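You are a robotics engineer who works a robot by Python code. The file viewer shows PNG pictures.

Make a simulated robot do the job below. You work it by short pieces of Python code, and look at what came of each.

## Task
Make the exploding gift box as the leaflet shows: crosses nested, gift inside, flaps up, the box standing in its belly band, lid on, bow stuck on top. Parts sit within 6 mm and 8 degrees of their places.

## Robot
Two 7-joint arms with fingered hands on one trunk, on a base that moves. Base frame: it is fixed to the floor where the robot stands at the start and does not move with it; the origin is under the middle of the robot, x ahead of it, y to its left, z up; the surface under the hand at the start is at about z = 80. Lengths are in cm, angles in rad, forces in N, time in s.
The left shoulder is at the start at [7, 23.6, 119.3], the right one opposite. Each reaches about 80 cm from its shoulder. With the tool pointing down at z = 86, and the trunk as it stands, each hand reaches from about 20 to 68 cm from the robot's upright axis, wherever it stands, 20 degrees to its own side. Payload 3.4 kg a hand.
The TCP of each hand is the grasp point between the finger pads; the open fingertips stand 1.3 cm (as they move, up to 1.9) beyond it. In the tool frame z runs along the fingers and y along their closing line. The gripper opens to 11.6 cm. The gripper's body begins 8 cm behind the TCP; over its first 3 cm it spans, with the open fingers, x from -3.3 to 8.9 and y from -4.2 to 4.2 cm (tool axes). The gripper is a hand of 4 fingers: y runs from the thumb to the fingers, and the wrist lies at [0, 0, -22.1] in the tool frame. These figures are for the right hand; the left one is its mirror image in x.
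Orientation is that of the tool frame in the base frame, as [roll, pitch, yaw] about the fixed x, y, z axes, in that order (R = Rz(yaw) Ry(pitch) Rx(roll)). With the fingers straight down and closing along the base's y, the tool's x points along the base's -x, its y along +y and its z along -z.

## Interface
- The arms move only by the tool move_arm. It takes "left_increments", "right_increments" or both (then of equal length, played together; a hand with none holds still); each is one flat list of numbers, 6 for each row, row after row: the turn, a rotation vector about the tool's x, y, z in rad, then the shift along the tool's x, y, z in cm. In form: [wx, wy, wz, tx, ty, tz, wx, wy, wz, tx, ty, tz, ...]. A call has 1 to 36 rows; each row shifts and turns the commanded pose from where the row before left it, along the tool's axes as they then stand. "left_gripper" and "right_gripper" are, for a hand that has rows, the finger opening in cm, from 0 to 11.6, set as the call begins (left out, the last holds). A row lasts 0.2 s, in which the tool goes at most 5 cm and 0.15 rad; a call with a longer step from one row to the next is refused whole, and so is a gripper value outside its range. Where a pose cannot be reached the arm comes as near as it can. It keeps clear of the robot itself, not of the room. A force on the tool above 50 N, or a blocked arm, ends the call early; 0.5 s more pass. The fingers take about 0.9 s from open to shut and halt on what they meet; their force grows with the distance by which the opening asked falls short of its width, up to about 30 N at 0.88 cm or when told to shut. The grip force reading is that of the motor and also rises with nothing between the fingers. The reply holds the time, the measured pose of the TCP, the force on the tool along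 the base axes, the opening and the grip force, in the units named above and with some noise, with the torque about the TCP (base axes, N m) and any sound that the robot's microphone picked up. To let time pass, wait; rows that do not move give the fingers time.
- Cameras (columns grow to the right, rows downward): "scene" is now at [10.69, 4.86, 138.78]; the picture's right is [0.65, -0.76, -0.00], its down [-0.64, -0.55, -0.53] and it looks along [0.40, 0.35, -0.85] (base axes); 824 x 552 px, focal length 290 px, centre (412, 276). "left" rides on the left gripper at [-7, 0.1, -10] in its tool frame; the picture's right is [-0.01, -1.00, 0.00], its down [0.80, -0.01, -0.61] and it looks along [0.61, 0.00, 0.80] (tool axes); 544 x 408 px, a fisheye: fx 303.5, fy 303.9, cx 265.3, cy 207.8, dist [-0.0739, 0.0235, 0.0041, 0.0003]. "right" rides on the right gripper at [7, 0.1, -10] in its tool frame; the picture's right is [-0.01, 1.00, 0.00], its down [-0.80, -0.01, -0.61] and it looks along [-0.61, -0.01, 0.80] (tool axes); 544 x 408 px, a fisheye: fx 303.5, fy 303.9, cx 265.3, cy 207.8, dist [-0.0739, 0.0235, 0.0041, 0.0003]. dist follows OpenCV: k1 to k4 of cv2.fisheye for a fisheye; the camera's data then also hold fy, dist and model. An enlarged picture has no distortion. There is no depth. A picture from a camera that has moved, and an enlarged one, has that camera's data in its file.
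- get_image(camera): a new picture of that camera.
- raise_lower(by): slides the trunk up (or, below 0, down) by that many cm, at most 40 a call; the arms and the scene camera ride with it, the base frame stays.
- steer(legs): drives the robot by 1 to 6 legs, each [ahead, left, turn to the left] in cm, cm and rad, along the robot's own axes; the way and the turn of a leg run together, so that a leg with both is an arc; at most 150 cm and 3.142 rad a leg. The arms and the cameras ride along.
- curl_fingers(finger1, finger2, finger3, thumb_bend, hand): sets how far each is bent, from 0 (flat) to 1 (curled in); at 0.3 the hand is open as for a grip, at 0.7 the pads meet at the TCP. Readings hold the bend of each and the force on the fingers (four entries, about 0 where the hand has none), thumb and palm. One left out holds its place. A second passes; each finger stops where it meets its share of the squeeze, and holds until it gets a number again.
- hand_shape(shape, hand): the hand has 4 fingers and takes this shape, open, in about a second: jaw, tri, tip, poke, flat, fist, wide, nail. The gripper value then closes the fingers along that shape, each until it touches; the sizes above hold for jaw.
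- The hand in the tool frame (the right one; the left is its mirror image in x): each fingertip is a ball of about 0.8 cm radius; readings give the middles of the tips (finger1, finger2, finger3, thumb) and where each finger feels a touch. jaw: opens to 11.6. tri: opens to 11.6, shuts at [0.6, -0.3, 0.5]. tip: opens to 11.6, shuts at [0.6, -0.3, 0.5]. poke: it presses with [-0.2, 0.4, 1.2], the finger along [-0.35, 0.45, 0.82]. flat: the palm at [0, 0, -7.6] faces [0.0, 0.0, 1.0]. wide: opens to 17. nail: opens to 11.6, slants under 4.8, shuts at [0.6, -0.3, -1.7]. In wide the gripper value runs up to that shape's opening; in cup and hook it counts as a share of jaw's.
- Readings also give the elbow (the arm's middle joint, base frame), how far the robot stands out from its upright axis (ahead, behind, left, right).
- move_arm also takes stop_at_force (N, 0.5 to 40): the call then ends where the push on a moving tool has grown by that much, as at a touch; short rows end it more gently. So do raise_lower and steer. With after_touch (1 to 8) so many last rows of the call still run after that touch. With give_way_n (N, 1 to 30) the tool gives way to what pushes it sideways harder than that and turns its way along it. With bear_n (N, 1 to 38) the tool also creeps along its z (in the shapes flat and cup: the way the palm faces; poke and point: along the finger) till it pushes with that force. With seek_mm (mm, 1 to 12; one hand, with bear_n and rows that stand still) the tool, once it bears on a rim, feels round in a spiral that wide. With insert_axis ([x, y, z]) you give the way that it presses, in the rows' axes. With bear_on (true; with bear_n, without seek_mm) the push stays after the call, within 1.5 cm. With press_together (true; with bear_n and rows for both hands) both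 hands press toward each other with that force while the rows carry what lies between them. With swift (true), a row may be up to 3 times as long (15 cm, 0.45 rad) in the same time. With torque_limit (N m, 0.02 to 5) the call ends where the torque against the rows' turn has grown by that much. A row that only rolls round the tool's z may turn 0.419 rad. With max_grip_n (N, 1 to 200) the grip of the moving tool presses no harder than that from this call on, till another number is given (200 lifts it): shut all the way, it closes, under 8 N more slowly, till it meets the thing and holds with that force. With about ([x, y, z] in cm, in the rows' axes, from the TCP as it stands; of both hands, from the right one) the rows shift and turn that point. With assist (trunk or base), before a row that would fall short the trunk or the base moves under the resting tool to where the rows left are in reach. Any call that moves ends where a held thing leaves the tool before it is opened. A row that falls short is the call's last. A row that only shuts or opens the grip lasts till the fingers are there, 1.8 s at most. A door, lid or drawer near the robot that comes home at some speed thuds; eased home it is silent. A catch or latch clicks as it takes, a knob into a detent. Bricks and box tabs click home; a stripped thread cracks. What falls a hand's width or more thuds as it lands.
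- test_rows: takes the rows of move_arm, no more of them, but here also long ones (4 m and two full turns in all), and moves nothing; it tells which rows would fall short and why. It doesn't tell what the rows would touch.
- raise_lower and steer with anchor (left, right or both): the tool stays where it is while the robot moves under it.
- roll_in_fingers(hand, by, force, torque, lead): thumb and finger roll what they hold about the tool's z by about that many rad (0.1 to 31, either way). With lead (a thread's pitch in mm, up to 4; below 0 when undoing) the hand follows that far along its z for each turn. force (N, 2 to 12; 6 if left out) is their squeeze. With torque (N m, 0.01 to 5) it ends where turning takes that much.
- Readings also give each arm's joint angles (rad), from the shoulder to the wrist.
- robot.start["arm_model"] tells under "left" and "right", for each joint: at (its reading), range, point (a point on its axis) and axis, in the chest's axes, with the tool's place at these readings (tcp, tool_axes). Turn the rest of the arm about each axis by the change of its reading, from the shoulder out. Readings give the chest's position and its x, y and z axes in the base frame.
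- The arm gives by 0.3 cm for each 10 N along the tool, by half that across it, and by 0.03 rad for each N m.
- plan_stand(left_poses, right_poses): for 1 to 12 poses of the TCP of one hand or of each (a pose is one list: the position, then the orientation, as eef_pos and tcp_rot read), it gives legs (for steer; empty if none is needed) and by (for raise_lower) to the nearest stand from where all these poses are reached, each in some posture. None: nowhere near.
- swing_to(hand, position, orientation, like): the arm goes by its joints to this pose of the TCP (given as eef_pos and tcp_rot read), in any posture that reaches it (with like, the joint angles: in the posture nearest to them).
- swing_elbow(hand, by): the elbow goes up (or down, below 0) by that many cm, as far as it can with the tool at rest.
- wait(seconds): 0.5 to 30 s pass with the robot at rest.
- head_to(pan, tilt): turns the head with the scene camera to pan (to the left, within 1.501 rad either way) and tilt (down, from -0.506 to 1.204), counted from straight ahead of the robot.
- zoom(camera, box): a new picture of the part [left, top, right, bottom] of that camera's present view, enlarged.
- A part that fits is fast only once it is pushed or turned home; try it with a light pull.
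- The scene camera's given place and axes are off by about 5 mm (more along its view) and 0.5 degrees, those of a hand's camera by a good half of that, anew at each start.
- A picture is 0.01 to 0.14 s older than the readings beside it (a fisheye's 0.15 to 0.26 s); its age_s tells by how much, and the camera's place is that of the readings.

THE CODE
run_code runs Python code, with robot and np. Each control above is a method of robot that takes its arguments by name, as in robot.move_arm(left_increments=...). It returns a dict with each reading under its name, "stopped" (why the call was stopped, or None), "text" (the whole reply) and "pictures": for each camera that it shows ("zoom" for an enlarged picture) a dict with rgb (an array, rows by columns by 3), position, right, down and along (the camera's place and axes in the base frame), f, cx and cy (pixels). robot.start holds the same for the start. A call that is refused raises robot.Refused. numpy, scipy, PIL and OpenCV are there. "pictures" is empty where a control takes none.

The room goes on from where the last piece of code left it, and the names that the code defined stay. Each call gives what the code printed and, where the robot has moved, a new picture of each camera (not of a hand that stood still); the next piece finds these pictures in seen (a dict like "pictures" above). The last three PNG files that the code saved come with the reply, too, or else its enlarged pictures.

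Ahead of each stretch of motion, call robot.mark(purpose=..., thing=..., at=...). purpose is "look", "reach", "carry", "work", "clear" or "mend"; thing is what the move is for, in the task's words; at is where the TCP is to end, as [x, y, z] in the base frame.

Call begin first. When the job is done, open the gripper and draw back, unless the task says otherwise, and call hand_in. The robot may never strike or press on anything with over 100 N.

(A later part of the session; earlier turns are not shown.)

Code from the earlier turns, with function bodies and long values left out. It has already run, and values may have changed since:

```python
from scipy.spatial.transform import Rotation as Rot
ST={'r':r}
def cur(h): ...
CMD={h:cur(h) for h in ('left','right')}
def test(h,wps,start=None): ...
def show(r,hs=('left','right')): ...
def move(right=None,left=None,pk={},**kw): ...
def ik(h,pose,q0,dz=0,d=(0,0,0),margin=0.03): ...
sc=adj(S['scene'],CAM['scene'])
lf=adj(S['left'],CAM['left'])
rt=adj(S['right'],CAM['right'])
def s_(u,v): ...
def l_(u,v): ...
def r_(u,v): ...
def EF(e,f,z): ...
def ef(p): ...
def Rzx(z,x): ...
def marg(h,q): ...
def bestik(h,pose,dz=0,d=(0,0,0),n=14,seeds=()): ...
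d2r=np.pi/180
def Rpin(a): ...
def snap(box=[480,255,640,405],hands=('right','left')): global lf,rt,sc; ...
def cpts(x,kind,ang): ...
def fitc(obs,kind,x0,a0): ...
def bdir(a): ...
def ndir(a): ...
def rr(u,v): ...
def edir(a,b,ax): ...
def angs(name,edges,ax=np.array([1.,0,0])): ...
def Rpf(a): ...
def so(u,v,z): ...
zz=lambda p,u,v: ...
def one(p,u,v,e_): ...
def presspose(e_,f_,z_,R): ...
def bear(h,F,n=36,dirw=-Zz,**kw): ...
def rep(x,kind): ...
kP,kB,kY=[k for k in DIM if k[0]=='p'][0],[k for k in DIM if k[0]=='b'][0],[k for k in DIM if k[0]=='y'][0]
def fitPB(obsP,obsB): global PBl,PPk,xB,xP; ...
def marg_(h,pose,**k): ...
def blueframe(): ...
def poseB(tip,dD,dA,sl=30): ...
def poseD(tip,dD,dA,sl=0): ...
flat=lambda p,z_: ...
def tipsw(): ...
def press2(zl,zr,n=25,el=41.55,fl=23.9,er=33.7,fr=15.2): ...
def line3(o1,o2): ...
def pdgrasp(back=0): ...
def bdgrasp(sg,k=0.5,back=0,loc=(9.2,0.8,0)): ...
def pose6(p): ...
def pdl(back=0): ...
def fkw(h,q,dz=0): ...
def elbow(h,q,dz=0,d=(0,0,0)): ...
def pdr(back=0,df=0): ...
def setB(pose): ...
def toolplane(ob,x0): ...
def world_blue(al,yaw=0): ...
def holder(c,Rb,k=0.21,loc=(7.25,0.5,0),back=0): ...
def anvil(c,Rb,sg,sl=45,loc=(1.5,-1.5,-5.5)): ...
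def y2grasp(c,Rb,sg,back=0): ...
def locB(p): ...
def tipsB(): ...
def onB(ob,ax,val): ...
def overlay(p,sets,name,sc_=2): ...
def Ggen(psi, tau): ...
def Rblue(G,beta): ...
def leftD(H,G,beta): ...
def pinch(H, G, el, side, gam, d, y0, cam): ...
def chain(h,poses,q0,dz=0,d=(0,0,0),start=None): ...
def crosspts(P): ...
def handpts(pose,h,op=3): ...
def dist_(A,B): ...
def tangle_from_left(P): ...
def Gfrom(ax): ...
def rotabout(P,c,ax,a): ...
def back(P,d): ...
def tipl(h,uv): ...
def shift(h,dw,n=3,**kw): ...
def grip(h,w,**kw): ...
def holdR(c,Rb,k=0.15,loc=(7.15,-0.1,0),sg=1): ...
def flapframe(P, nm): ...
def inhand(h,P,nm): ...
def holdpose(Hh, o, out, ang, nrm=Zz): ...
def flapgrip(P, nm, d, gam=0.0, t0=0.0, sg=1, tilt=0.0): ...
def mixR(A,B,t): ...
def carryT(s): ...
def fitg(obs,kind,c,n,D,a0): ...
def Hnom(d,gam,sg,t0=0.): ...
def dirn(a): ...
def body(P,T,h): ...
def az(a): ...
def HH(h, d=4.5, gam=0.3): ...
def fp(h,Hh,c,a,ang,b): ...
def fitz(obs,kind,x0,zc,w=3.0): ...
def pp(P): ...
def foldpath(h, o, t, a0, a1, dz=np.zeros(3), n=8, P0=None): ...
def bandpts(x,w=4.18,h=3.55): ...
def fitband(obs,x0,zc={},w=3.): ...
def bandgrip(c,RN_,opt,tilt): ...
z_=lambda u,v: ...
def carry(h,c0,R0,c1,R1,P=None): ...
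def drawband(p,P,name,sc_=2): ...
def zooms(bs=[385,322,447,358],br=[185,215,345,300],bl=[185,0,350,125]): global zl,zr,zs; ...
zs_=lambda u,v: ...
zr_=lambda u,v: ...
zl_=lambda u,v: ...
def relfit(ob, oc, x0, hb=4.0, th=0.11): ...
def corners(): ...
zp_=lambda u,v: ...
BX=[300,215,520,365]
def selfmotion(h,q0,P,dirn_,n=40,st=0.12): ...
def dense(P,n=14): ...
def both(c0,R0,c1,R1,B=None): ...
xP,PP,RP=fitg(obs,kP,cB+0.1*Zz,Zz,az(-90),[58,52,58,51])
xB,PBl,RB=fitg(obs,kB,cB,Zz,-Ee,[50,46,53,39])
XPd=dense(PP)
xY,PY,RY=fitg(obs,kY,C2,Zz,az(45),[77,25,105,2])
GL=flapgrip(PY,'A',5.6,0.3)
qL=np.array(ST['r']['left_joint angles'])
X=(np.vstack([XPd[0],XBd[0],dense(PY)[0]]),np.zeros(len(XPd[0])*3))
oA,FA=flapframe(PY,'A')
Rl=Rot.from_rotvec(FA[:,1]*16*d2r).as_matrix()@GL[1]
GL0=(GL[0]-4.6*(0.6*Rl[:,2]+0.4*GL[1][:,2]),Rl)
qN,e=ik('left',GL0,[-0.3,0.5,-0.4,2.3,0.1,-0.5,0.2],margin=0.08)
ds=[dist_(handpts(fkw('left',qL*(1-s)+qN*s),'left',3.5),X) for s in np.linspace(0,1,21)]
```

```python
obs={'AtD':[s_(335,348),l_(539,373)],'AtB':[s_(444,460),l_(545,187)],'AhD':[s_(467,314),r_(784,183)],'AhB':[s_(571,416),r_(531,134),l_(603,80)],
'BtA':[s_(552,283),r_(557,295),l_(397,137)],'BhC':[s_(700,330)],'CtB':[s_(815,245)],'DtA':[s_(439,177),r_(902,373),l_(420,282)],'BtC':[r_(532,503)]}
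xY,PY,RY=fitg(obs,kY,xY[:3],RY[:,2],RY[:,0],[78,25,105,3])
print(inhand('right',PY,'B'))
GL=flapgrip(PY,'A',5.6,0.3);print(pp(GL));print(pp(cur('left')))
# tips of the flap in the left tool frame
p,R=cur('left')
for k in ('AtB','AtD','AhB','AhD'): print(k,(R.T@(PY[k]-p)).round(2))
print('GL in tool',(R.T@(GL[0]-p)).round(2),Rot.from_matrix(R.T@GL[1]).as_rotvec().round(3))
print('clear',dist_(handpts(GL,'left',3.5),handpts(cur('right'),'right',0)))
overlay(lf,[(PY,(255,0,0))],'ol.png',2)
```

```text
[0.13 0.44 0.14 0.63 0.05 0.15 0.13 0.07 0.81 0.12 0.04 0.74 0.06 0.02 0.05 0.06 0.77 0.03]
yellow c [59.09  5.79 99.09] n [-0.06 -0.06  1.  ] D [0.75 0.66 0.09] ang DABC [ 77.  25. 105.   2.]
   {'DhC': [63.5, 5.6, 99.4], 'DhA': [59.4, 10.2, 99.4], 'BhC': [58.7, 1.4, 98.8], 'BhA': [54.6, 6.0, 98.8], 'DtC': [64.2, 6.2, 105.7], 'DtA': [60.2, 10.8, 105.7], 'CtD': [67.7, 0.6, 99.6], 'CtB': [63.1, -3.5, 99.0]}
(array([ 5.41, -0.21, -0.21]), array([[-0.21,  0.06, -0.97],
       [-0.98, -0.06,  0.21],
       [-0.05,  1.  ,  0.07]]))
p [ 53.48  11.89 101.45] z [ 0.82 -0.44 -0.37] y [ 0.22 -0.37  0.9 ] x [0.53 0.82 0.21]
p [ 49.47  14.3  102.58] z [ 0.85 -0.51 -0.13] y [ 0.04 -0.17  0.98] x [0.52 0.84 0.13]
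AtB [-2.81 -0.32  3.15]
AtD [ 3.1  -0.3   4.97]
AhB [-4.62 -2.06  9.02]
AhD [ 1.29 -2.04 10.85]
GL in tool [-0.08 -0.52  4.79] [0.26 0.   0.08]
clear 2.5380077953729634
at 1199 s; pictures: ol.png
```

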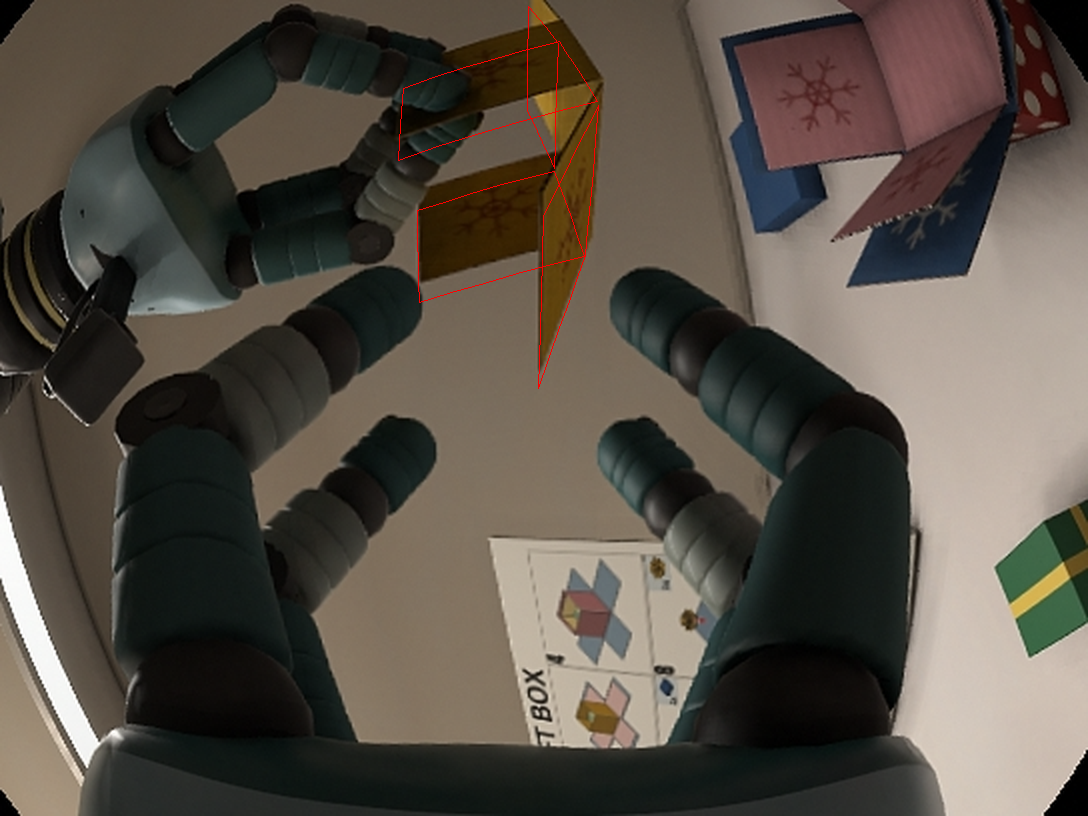

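```python
overlay(lf,[(PY,(255,0,0)),(PP,(0,255,0)),(PBl,(0,255,255))],'ol.png',2)
overlay(rt,[(PY,(255,0,0)),(PP,(0,255,0)),(PBl,(0,255,255))],'or.png',2)
overlay(sc,[(PY,(255,0,0)),(PP,(0,255,0)),(PBl,(0,255,255))],'os.png',2)
r=ST['r'];print(r['text'])
S=robot.get_image(camera='left');print(S['text'])
print(S['pictures']['left'].keys(),S['pictures']['left']['position'],S['pictures']['left'].get('age_s'))
```

```text
clock: 1199.3
left_eef_pos: [42.29, 29.38, 102.58]
left_tcp_rot: [1.698, -0.126, 1.343]
left_force: [-0.3, -0.4, 0.3]
left_torque: [-0.03, -0.03, 0.0]
left_grip_width: 3.56
left_gripper_force: 0.1
left_shape: jaw
left_bend: [0.58, 0.58, 0.58, 0.57]
left_finger forces: [0.0, 0.0, 0.0, 0.0, 0.1, 0.0]
left_fingertips: [[-1.9, 2.67, 0.5], [1.93, 2.54, 0.5], [1.86, -2.66, 0.42], [-1.75, -2.57, 0.43]]
left_joint angles: [-0.419, 0.557, -0.311, 2.407, 0.047, -0.36, 0.171]
left_elbow: [-8.38, 42.35, 101.46]
right_eef_pos: [52.72, 22.34, 104.19]
right_tcp_rot: [-3.033, 0.199, 2.702]
right_force: [0.1, 0.7, -0.2]
right_torque: [0.0, 0.01, 0.03]
right_grip_width: 0.01
right_gripper_force: 13.9
right_shape: jaw
right_bend: [0.7, 0.71, 0.71, 0.7]
right_finger forces: [14.5, 10.7, 10.1, 0.0, 15.1, 0.0]
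right_fingertips: [[1.92, 0.85, 0.36], [-1.92, 0.59, 0.4], [-1.95, -0.63, 0.5], [1.85, -0.31, 0.37]]
right_touch: [[1.9, 0.25, 0.35], [-1.79, 0.12, 0.31], [-1.9, -0.14, 0.36], [1.77, 0.18, 0.35]]
right_joint angles: [1.522, 0.01, -1.436, 1.129, 1.302, -1.824, 0.264]
right_elbow: [41.93, -3.06, 123.31]
trunk travel left (down, up): [-74.9, 19.1]
robot x, y, heading: [2.53, 6.69, 0.306]
stands out: [57.3, 26.3, 44.4, 29.0]
chest position: [3.19, 6.99, 124.18]
chest axes: [[0.9548, 0.2971, -0.0021], [-0.2971, 0.9548, -0.0008], [0.0017, 0.0014, 1.0]]
head pan, tilt: [0.0, 0.85]
taken
dict_keys(['position', 'right', 'down', 'along', 'f', 'cx', 'cy', 'fy', 'dist', 'model', 'age_s', 'rgb']) [ 31.15  24.61 103.09] 0.226
at 1199 s; pictures: ol.png, or.png, os.png
```

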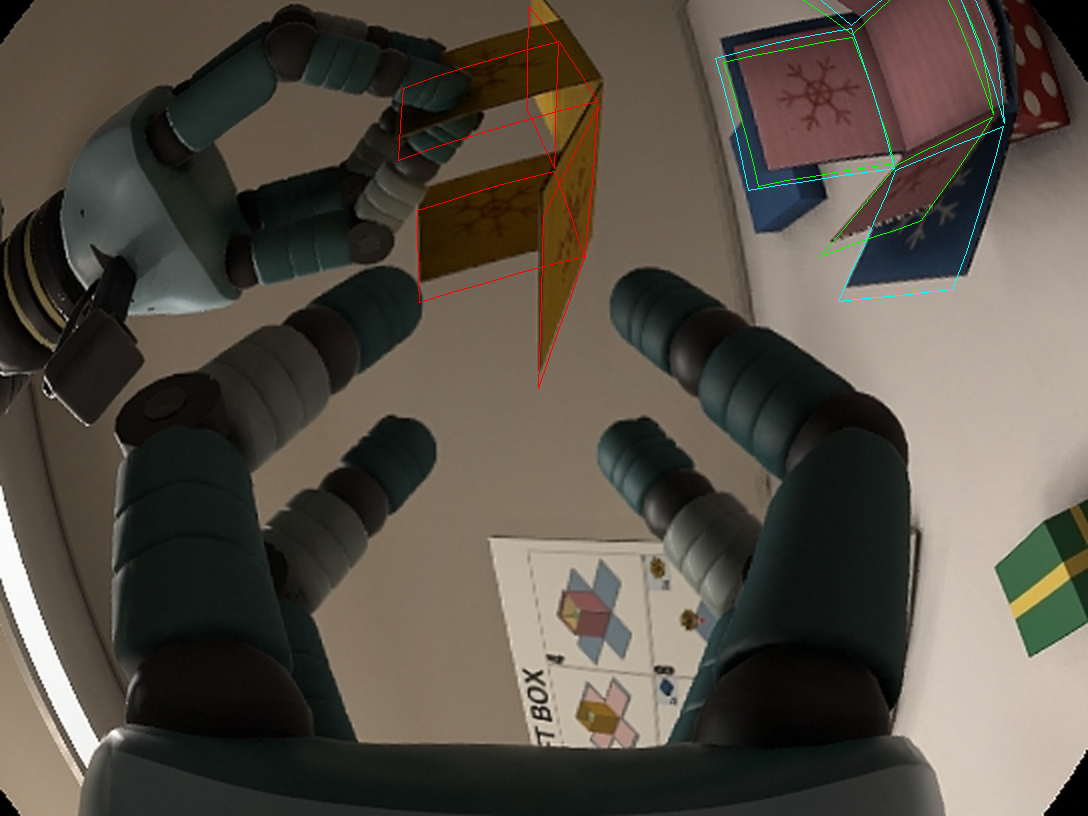

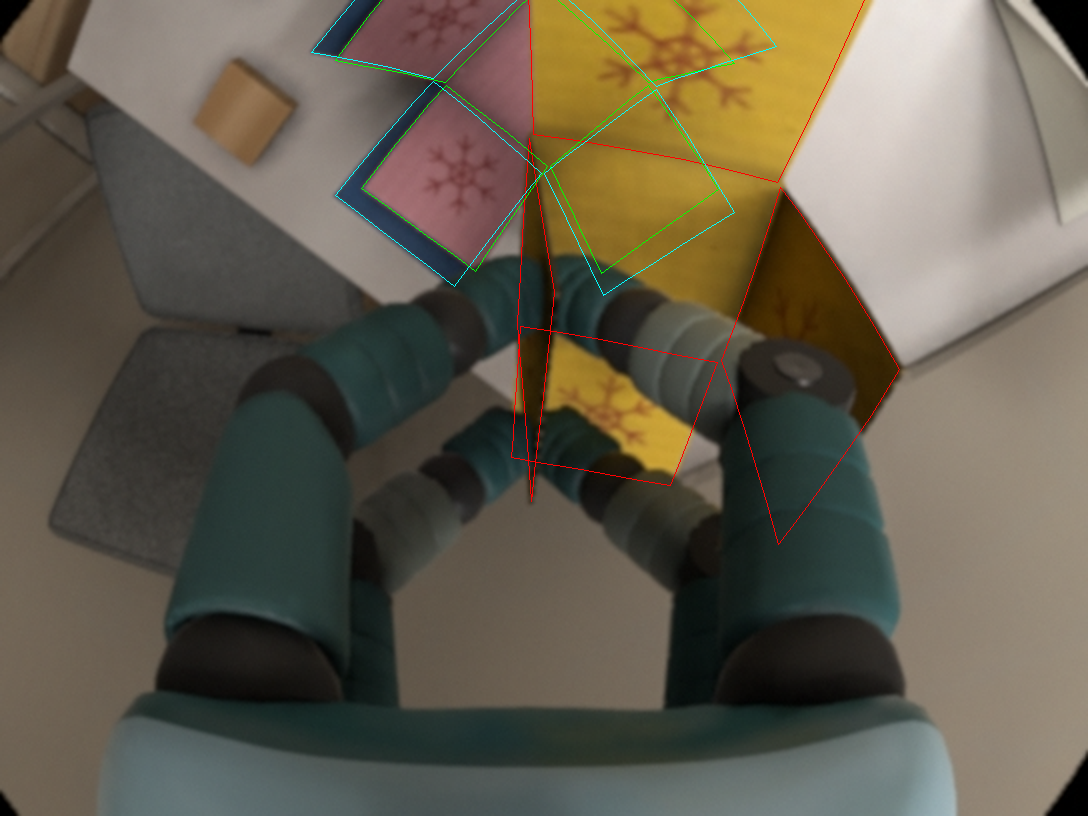

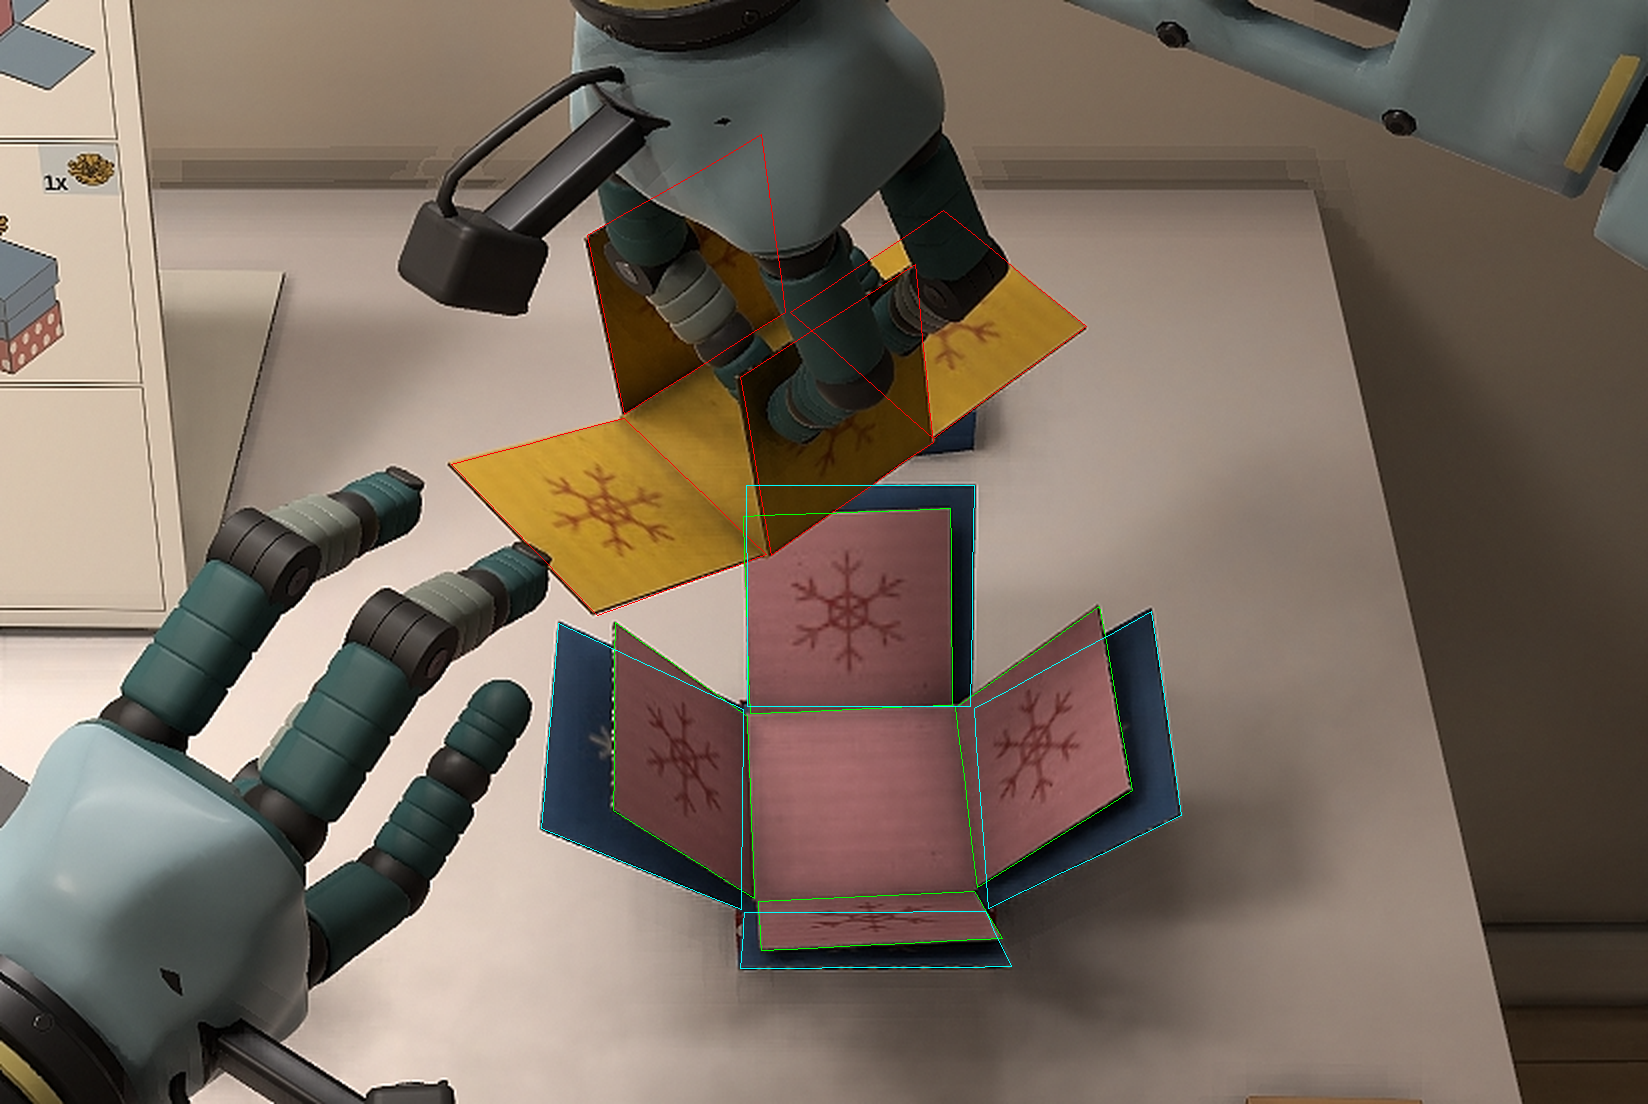

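```python
obs={'AtD':[s_(335,348)],'AtB':[s_(444,460)],'AhD':[s_(467,314),r_(784,183)],'AhB':[s_(571,416),r_(531,134)],
'BtA':[s_(552,283),r_(557,295)],'BhC':[s_(700,330)],'CtB':[s_(815,245)],'DtA':[s_(439,177),r_(902,373)],'BtC':[r_(532,503)]}
xY,PY,RY=fitg(obs,kY,xY[:3],RY[:,2],RY[:,0],[78,25,105,3])
GL=flapgrip(PY,'A',5.6,0.3);print(pp(GL))
print(chain('left',[GL],ST['r']['left_joint angles'],start=CMD['left']))
robot.mark(purpose='reach',thing='yellow cross, flap',at=[float(v) for v in GL[0]])
r=move(left=[GL],pk=dict(step=1.5,rstep=0.08),left_gripper=2.0)
snap(BX,('left',))
```

```text
[0.02 0.02 0.05 0.12 0.05 0.05 0.06 0.04 0.05 0.01 0.03 0.05 0.03]
yellow c [59.01  5.83 99.21] n [-0.06 -0.05  1.  ] D [0.76 0.65 0.08] ang DABC [ 77.  24. 105.   2.]
   {'DhC': [63.4, 5.6, 99.4], 'DhA': [59.4, 10.3, 99.5], 'BhC': [58.6, 1.4, 99.0], 'BhA': [54.6, 6.1, 99.0], 'DtC': [64.2, 6.2, 105.8], 'DtA': [60.1, 10.8, 105.8], 'CtD': [67.6, 0.6, 99.7], 'CtB': [62.9, -3.4, 99.2]}
p [ 53.46  12.   101.53] z [ 0.81 -0.45 -0.37] y [ 0.22 -0.36  0.91] x [0.54 0.82 0.2 ]
[(0.17, 0.0, [-0.07, 0.49, -0.45, 2.34, 0.13, -0.85, 0.09])]
t 1200.9 stopped None
left pos [46.86, 28.34, 101.67] rot [1.963, -0.198, 1.315] F [0.5, -0.3, 1.2] T [0.01, 0.03, -0.02] w 2.05 gf 0.0 ff [0.0, 0.1, 0.1, 0.0, 0.0, 0.0]
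   tips [[-1.87, 1.83, 0.53], [1.99, 1.88, 0.48], [1.9, -1.71, 0.49], [-1.77, -1.83, 0.37]] q [-0.058, 0.511, -0.469, 2.351, 0.119, -0.86, 0.126] elbow [-0.05, 43.34, 99.66]
  + right_touch : [[1.89, 0.32, 0.4], [-1.76, 0.18, 0.41], [-1.89, -0.03, 0.42], [1.85, 0.24, 0.37]]
  + left joints allow a turn about the tool's z of : [4.887, -1.571]
at 1201 s; pictures: scene, left, scene.png, left.png
```

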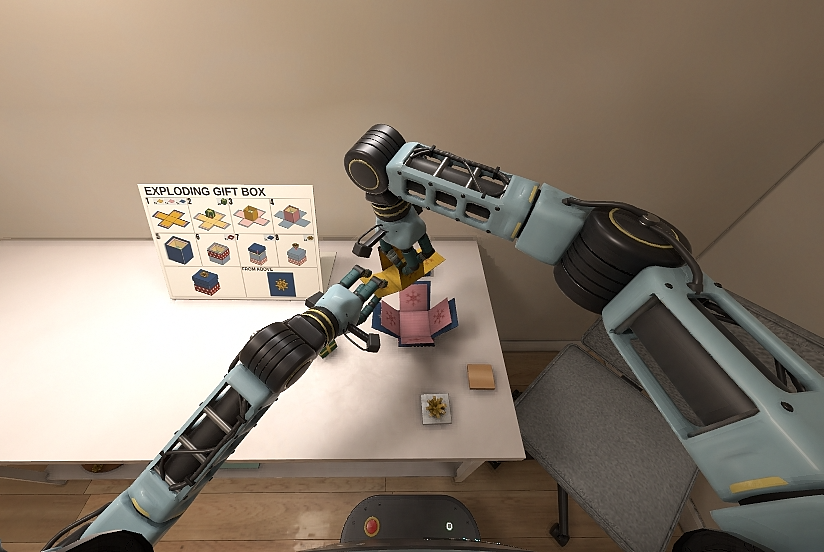

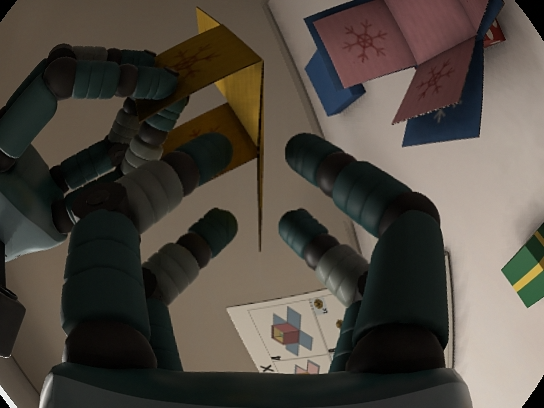

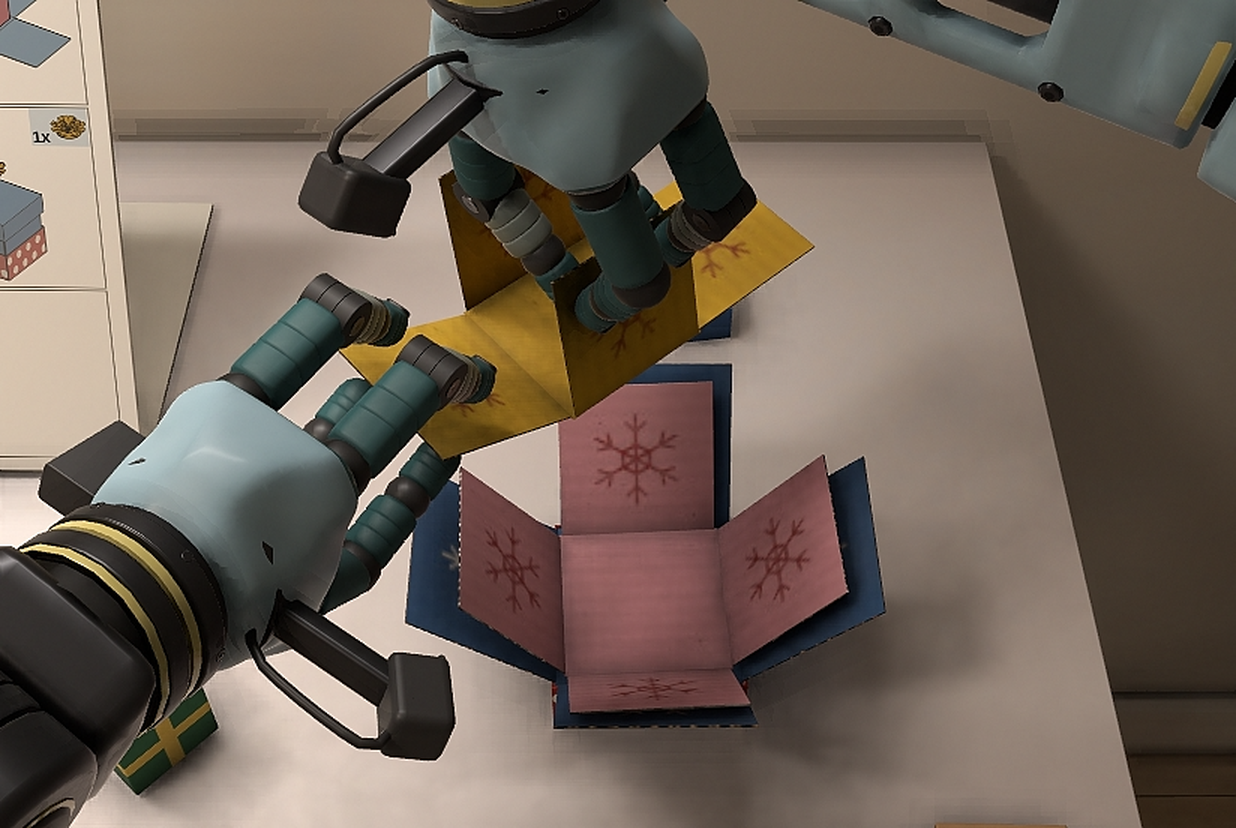

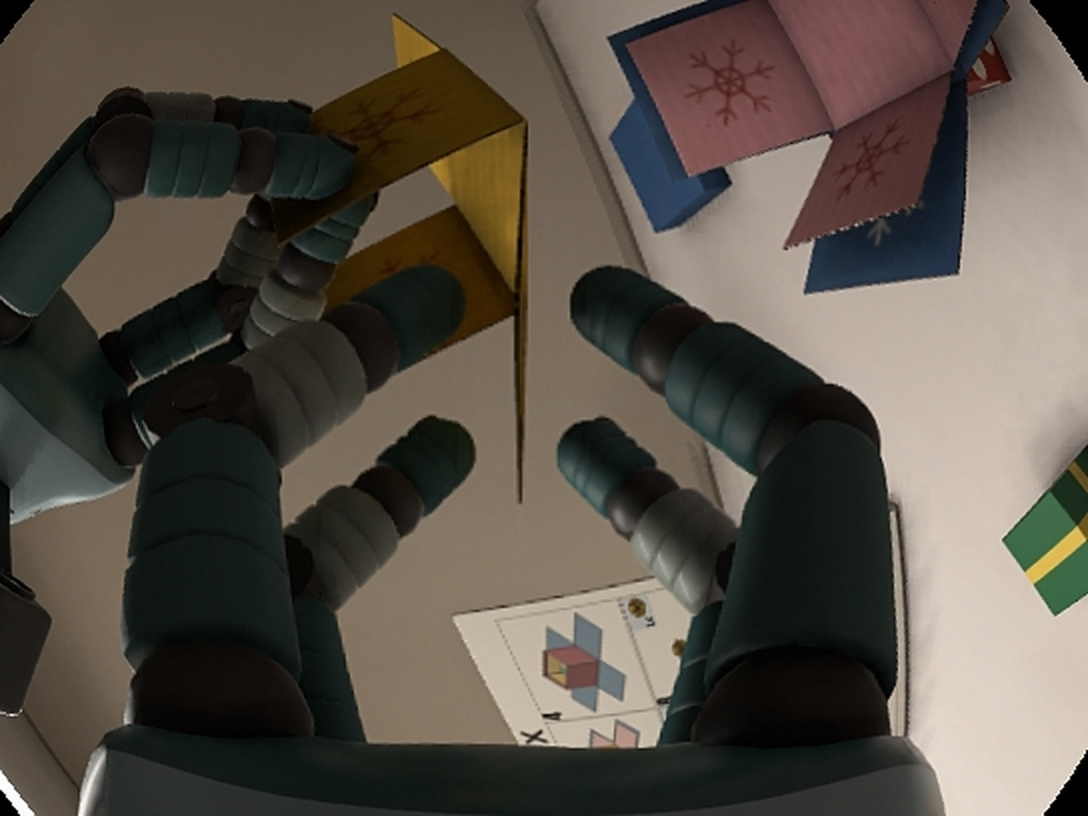

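```python
robot.mark(purpose='work',thing='yellow cross, flap',at=[float(v) for v in GL[0]])
r=grip('left',0,max_grip_n=14)
print(r['left_touch'],r['right_force'])
snap(BX,('right','left'))
```

```text
left w 0.05 [11.8, 12.9, 13.0, 0.1, 11.8, 0.0] F [0.4, -0.5, 0.1] None
[[-1.91, -0.06, 0.25], [1.86, 0.14, 0.38], [2.01, 0.03, 0.44], [-1.8, -0.07, 0.32]] [0.1, 0.0, 1.4]
at 1202 s; pictures: scene, left, scene.png, right.png, left.png
```

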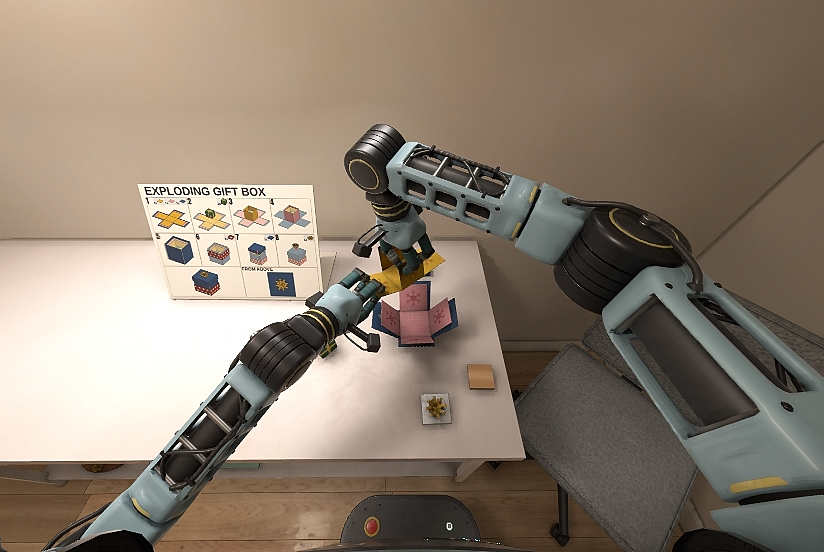

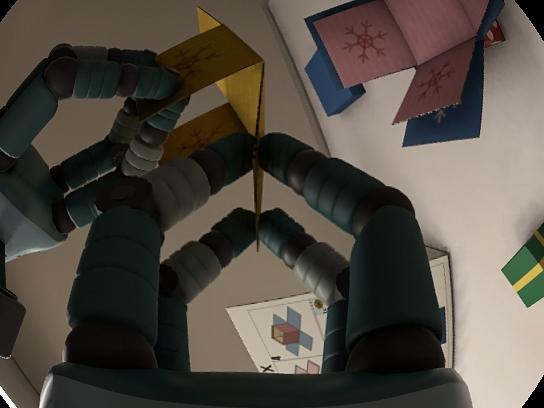

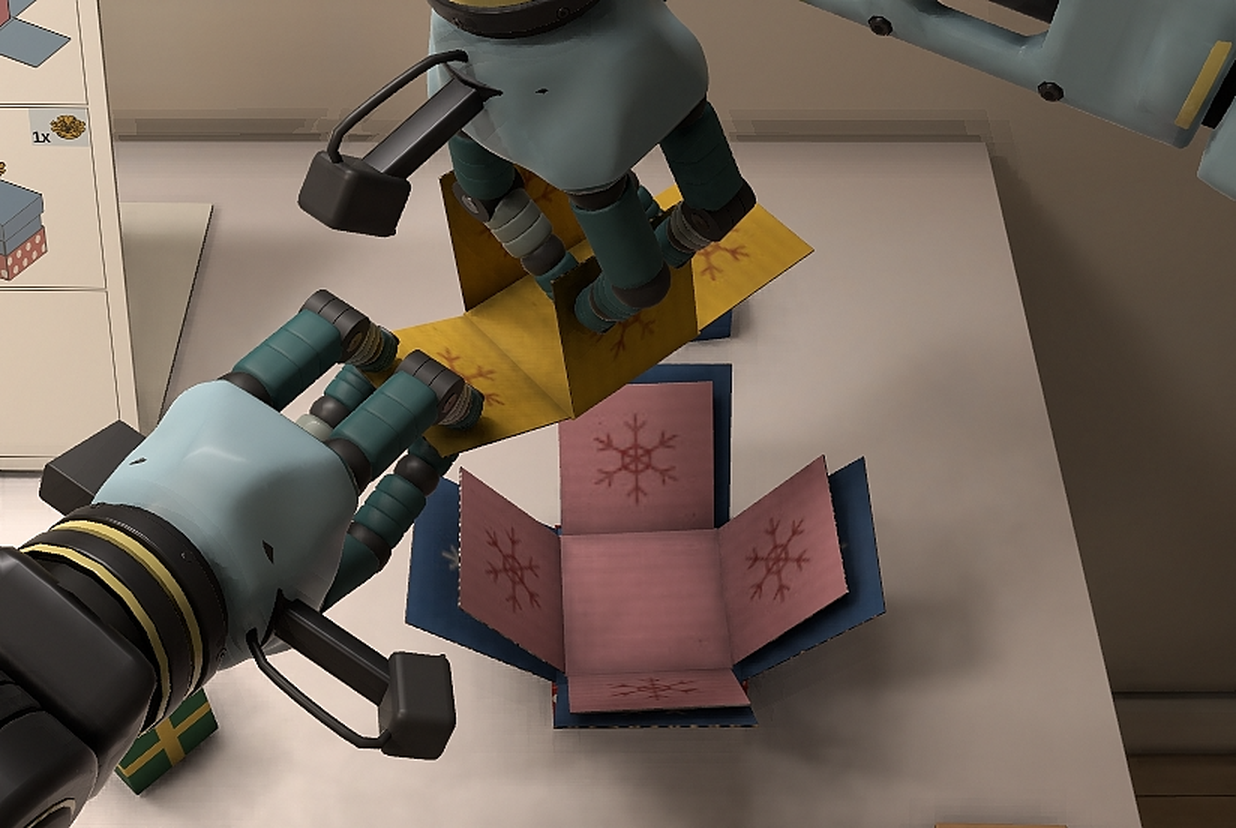

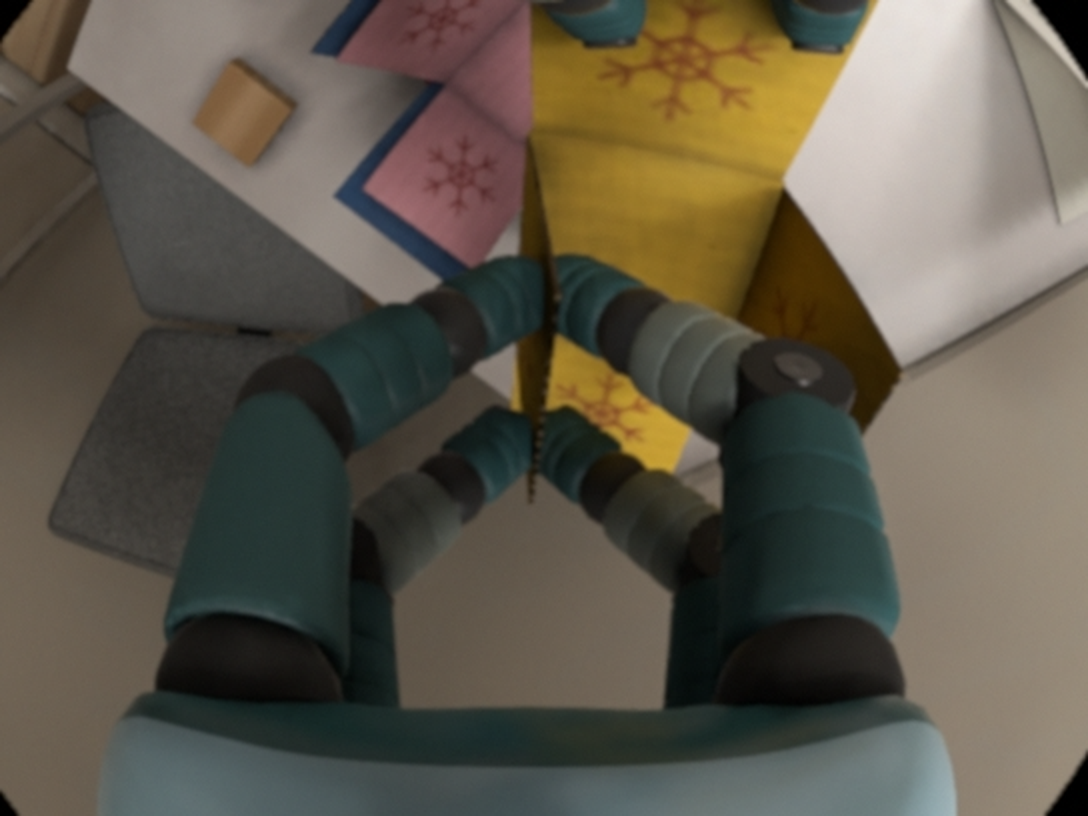

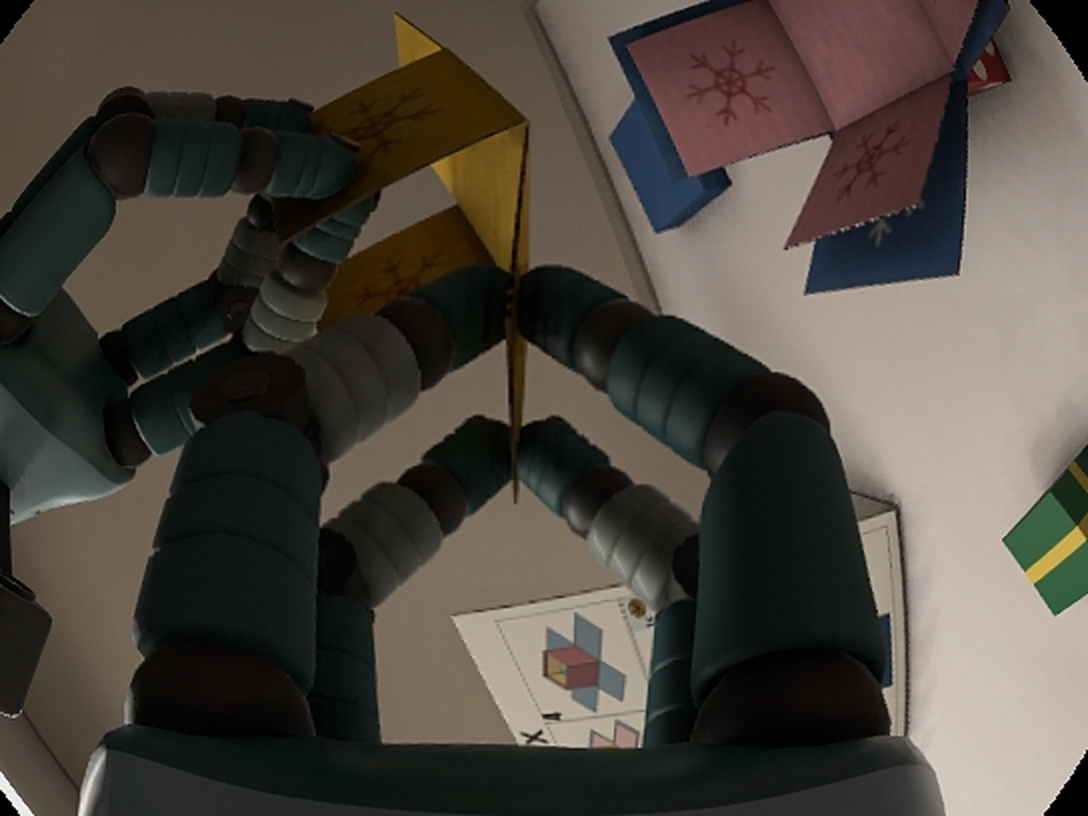

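```python
o,F=flapframe(PY,'B');t=F[:,1]
W1=foldpath('right',o,t,105,22,n=8);W2=foldpath('right',o,t,22,68,n=5,P0=W1[-1])
q=ST['r']['right_joint angles']
for c in chain('right',W1+W2,q,start=CMD['right']): print(c)
print([round(dist_(handpts(P,'right',0),handpts(cur('left'),'left',0)),1) for P in W1])
print([round(dist_(handpts(P,'right',0),XPd),1) for P in W1])
print(pp(W1[-1]),pp(W2[-1]))
test('right',W1+W2)
```

```text
(0.3, 0.0, [1.5, 0.2, -1.43, 1.45, 1.26, -1.7, 0.41])
(0.42, 0.0, [1.46, 0.36, -1.42, 1.71, 1.15, -1.59, 0.53])
(0.54, 0.0, [1.4, 0.5, -1.42, 1.92, 1.0, -1.46, 0.64])
(0.42, 0.0, [1.32, 0.63, -1.43, 2.09, 0.81, -1.33, 0.75])
(0.29, 0.0, [1.21, 0.74, -1.46, 2.22, 0.55, -1.2, 0.86])
(0.22, 0.0, [1.08, 0.84, -1.48, 2.29, 0.23, -1.06, 0.99])
(0.22, 0.0, [0.92, 0.89, -1.48, 2.29, -0.14, -0.92, 1.17])
(0.28, 0.0, [0.75, 0.91, -1.47, 2.23, -0.56, -0.81, 1.42])
(0.22, 0.0, [0.91, 0.9, -1.5, 2.29, -0.19, -0.91, 1.2])
(0.22, 0.0, [1.05, 0.85, -1.49, 2.3, 0.15, -1.03, 1.03])
(0.26, 0.0, [1.17, 0.78, -1.46, 2.25, 0.45, -1.15, 0.9])
(0.36, 0.0, [1.26, 0.68, -1.43, 2.16, 0.69, -1.28, 0.79])
(0.49, 0.0, [1.33, 0.57, -1.4, 2.02, 0.89, -1.4, 0.69])
[3.2, 3.4, 4.1, 4.1, 3.6, 3.6, 4.1, 4.9]
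[14.4, 14.6, 14.0, 13.3, 12.1, 10.5, 8.8, 7.2]
p [ 52.7    0.32 100.25] z [ 0.86  0.47 -0.21] y [0.12 0.2  0.97] x [-0.5   0.86 -0.11] p [ 54.61   1.96 103.59] z [ 0.53  0.18 -0.83] y [0.6  0.61 0.51] x [-0.6   0.77 -0.21]
every row is in reach
right fingertips at the last pose, as now bent (base frame): [[49.9, 21.3, 103.3], [52.9, 19.1, 104.0], [52.4, 18.1, 103.3], [49.4, 20.4, 102.8]]
at 1202 s; pictures: scene
```

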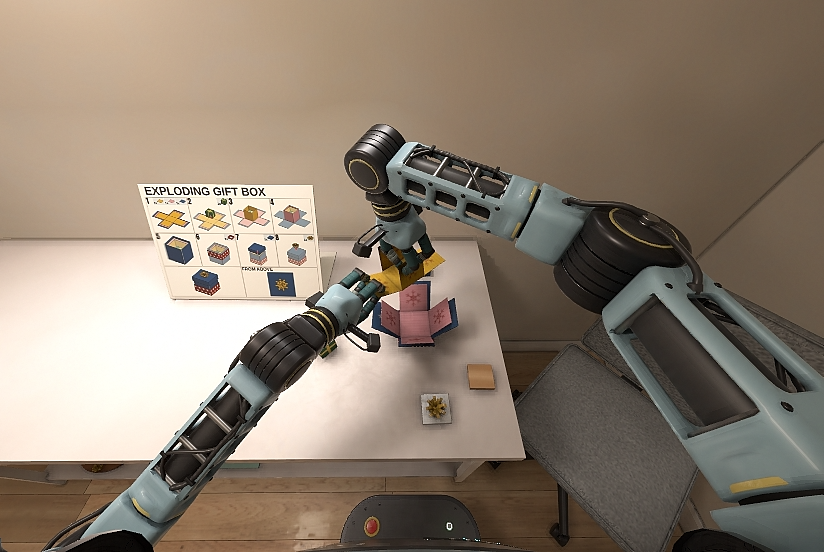

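```python
robot.mark(purpose='work',thing='yellow cross, flap',at=[float(v) for v in W2[-1][0]])
r=move(right=W1,pk=dict(step=2,rstep=0.10,blend=0.3))
print('L',r['left_force'],r['left_finger forces'])
if not r['stopped']:
    r=move(right=W2,pk=dict(step=2,rstep=0.10,blend=0.3))
    print('L',r['left_force'],r['left_finger forces'])
snap(BX,('right','left'))
```

```text
t 1206.8 stopped None
right pos [49.63, 17.11, 100.27] rot [1.781, 0.114, 2.418] F [0.7, -1.0, 0.0] T [0.0, -0.03, -0.08] w 0.01 gf 13.9 ff [16.0, 9.3, 9.4, 0.0, 16.5, 0.0]
   tips [[1.92, 0.85, 0.36], [-1.92, 0.59, 0.4], [-1.95, -0.52, 0.44], [2.05, -0.18, 0.27]] q [0.733, 0.902, -1.456, 2.238, -0.562, -0.822, 1.41] elbow [35.07, -28.61, 110.09]
  + left_touch : [[-1.9, 0.0, 0.31], [1.87, 0.07, 0.47], [1.96, -0.06, 0.53], [-1.8, -0.1, 0.41]]
  + right_touch : [[1.96, 0.4, 0.34], [-1.76, 0.16, 0.39], [-1.86, 0.02, 0.5], [1.83, 0.29, 0.28]]
  + right joints allow a turn about the tool's z of : [3.665, -5.236]
L [0.2, 1.1, 0.8] [10.9, 13.3, 13.5, 0.0, 11.1, 0.1]
t 1209.3 stopped None
right pos [50.96, 19.54, 103.58] rot [2.593, 0.213, 2.561] F [0.9, -0.5, 0.0] T [-0.03, -0.04, -0.01] w 0.01 gf 14.7 ff [16.0, 9.7, 8.9, 0.0, 16.9, 0.0]
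   tips [[1.92, 0.85, 0.36], [-1.94, 0.7, 0.41], [-1.95, -0.52, 0.44], [1.86, -0.19, 0.32]] q [1.337, 0.564, -1.415, 2.025, 0.887, -1.405, 0.703] elbow [43.41, -18.32, 118.99]
  + left_touch : [[-1.8, 0.03, 0.29], [1.85, 0.13, 0.42], [1.84, -0.05, 0.4], [-1.84, -0.05, 0.4]]
  + right_touch : [[1.91, 0.44, 0.28], [-1.86, 0.09, 0.37], [-1.85, 0.06, 0.49], [1.81, 0.29, 0.28]]
  + right joints allow a turn about the tool's z of : [3.142, -4.189]
L [0.0, -0.2, 1.1] [11.1, 13.0, 13.0, 0.0, 11.2, 0.0]
at 1209 s; pictures: scene, right, scene.png, right.png, left.png
```

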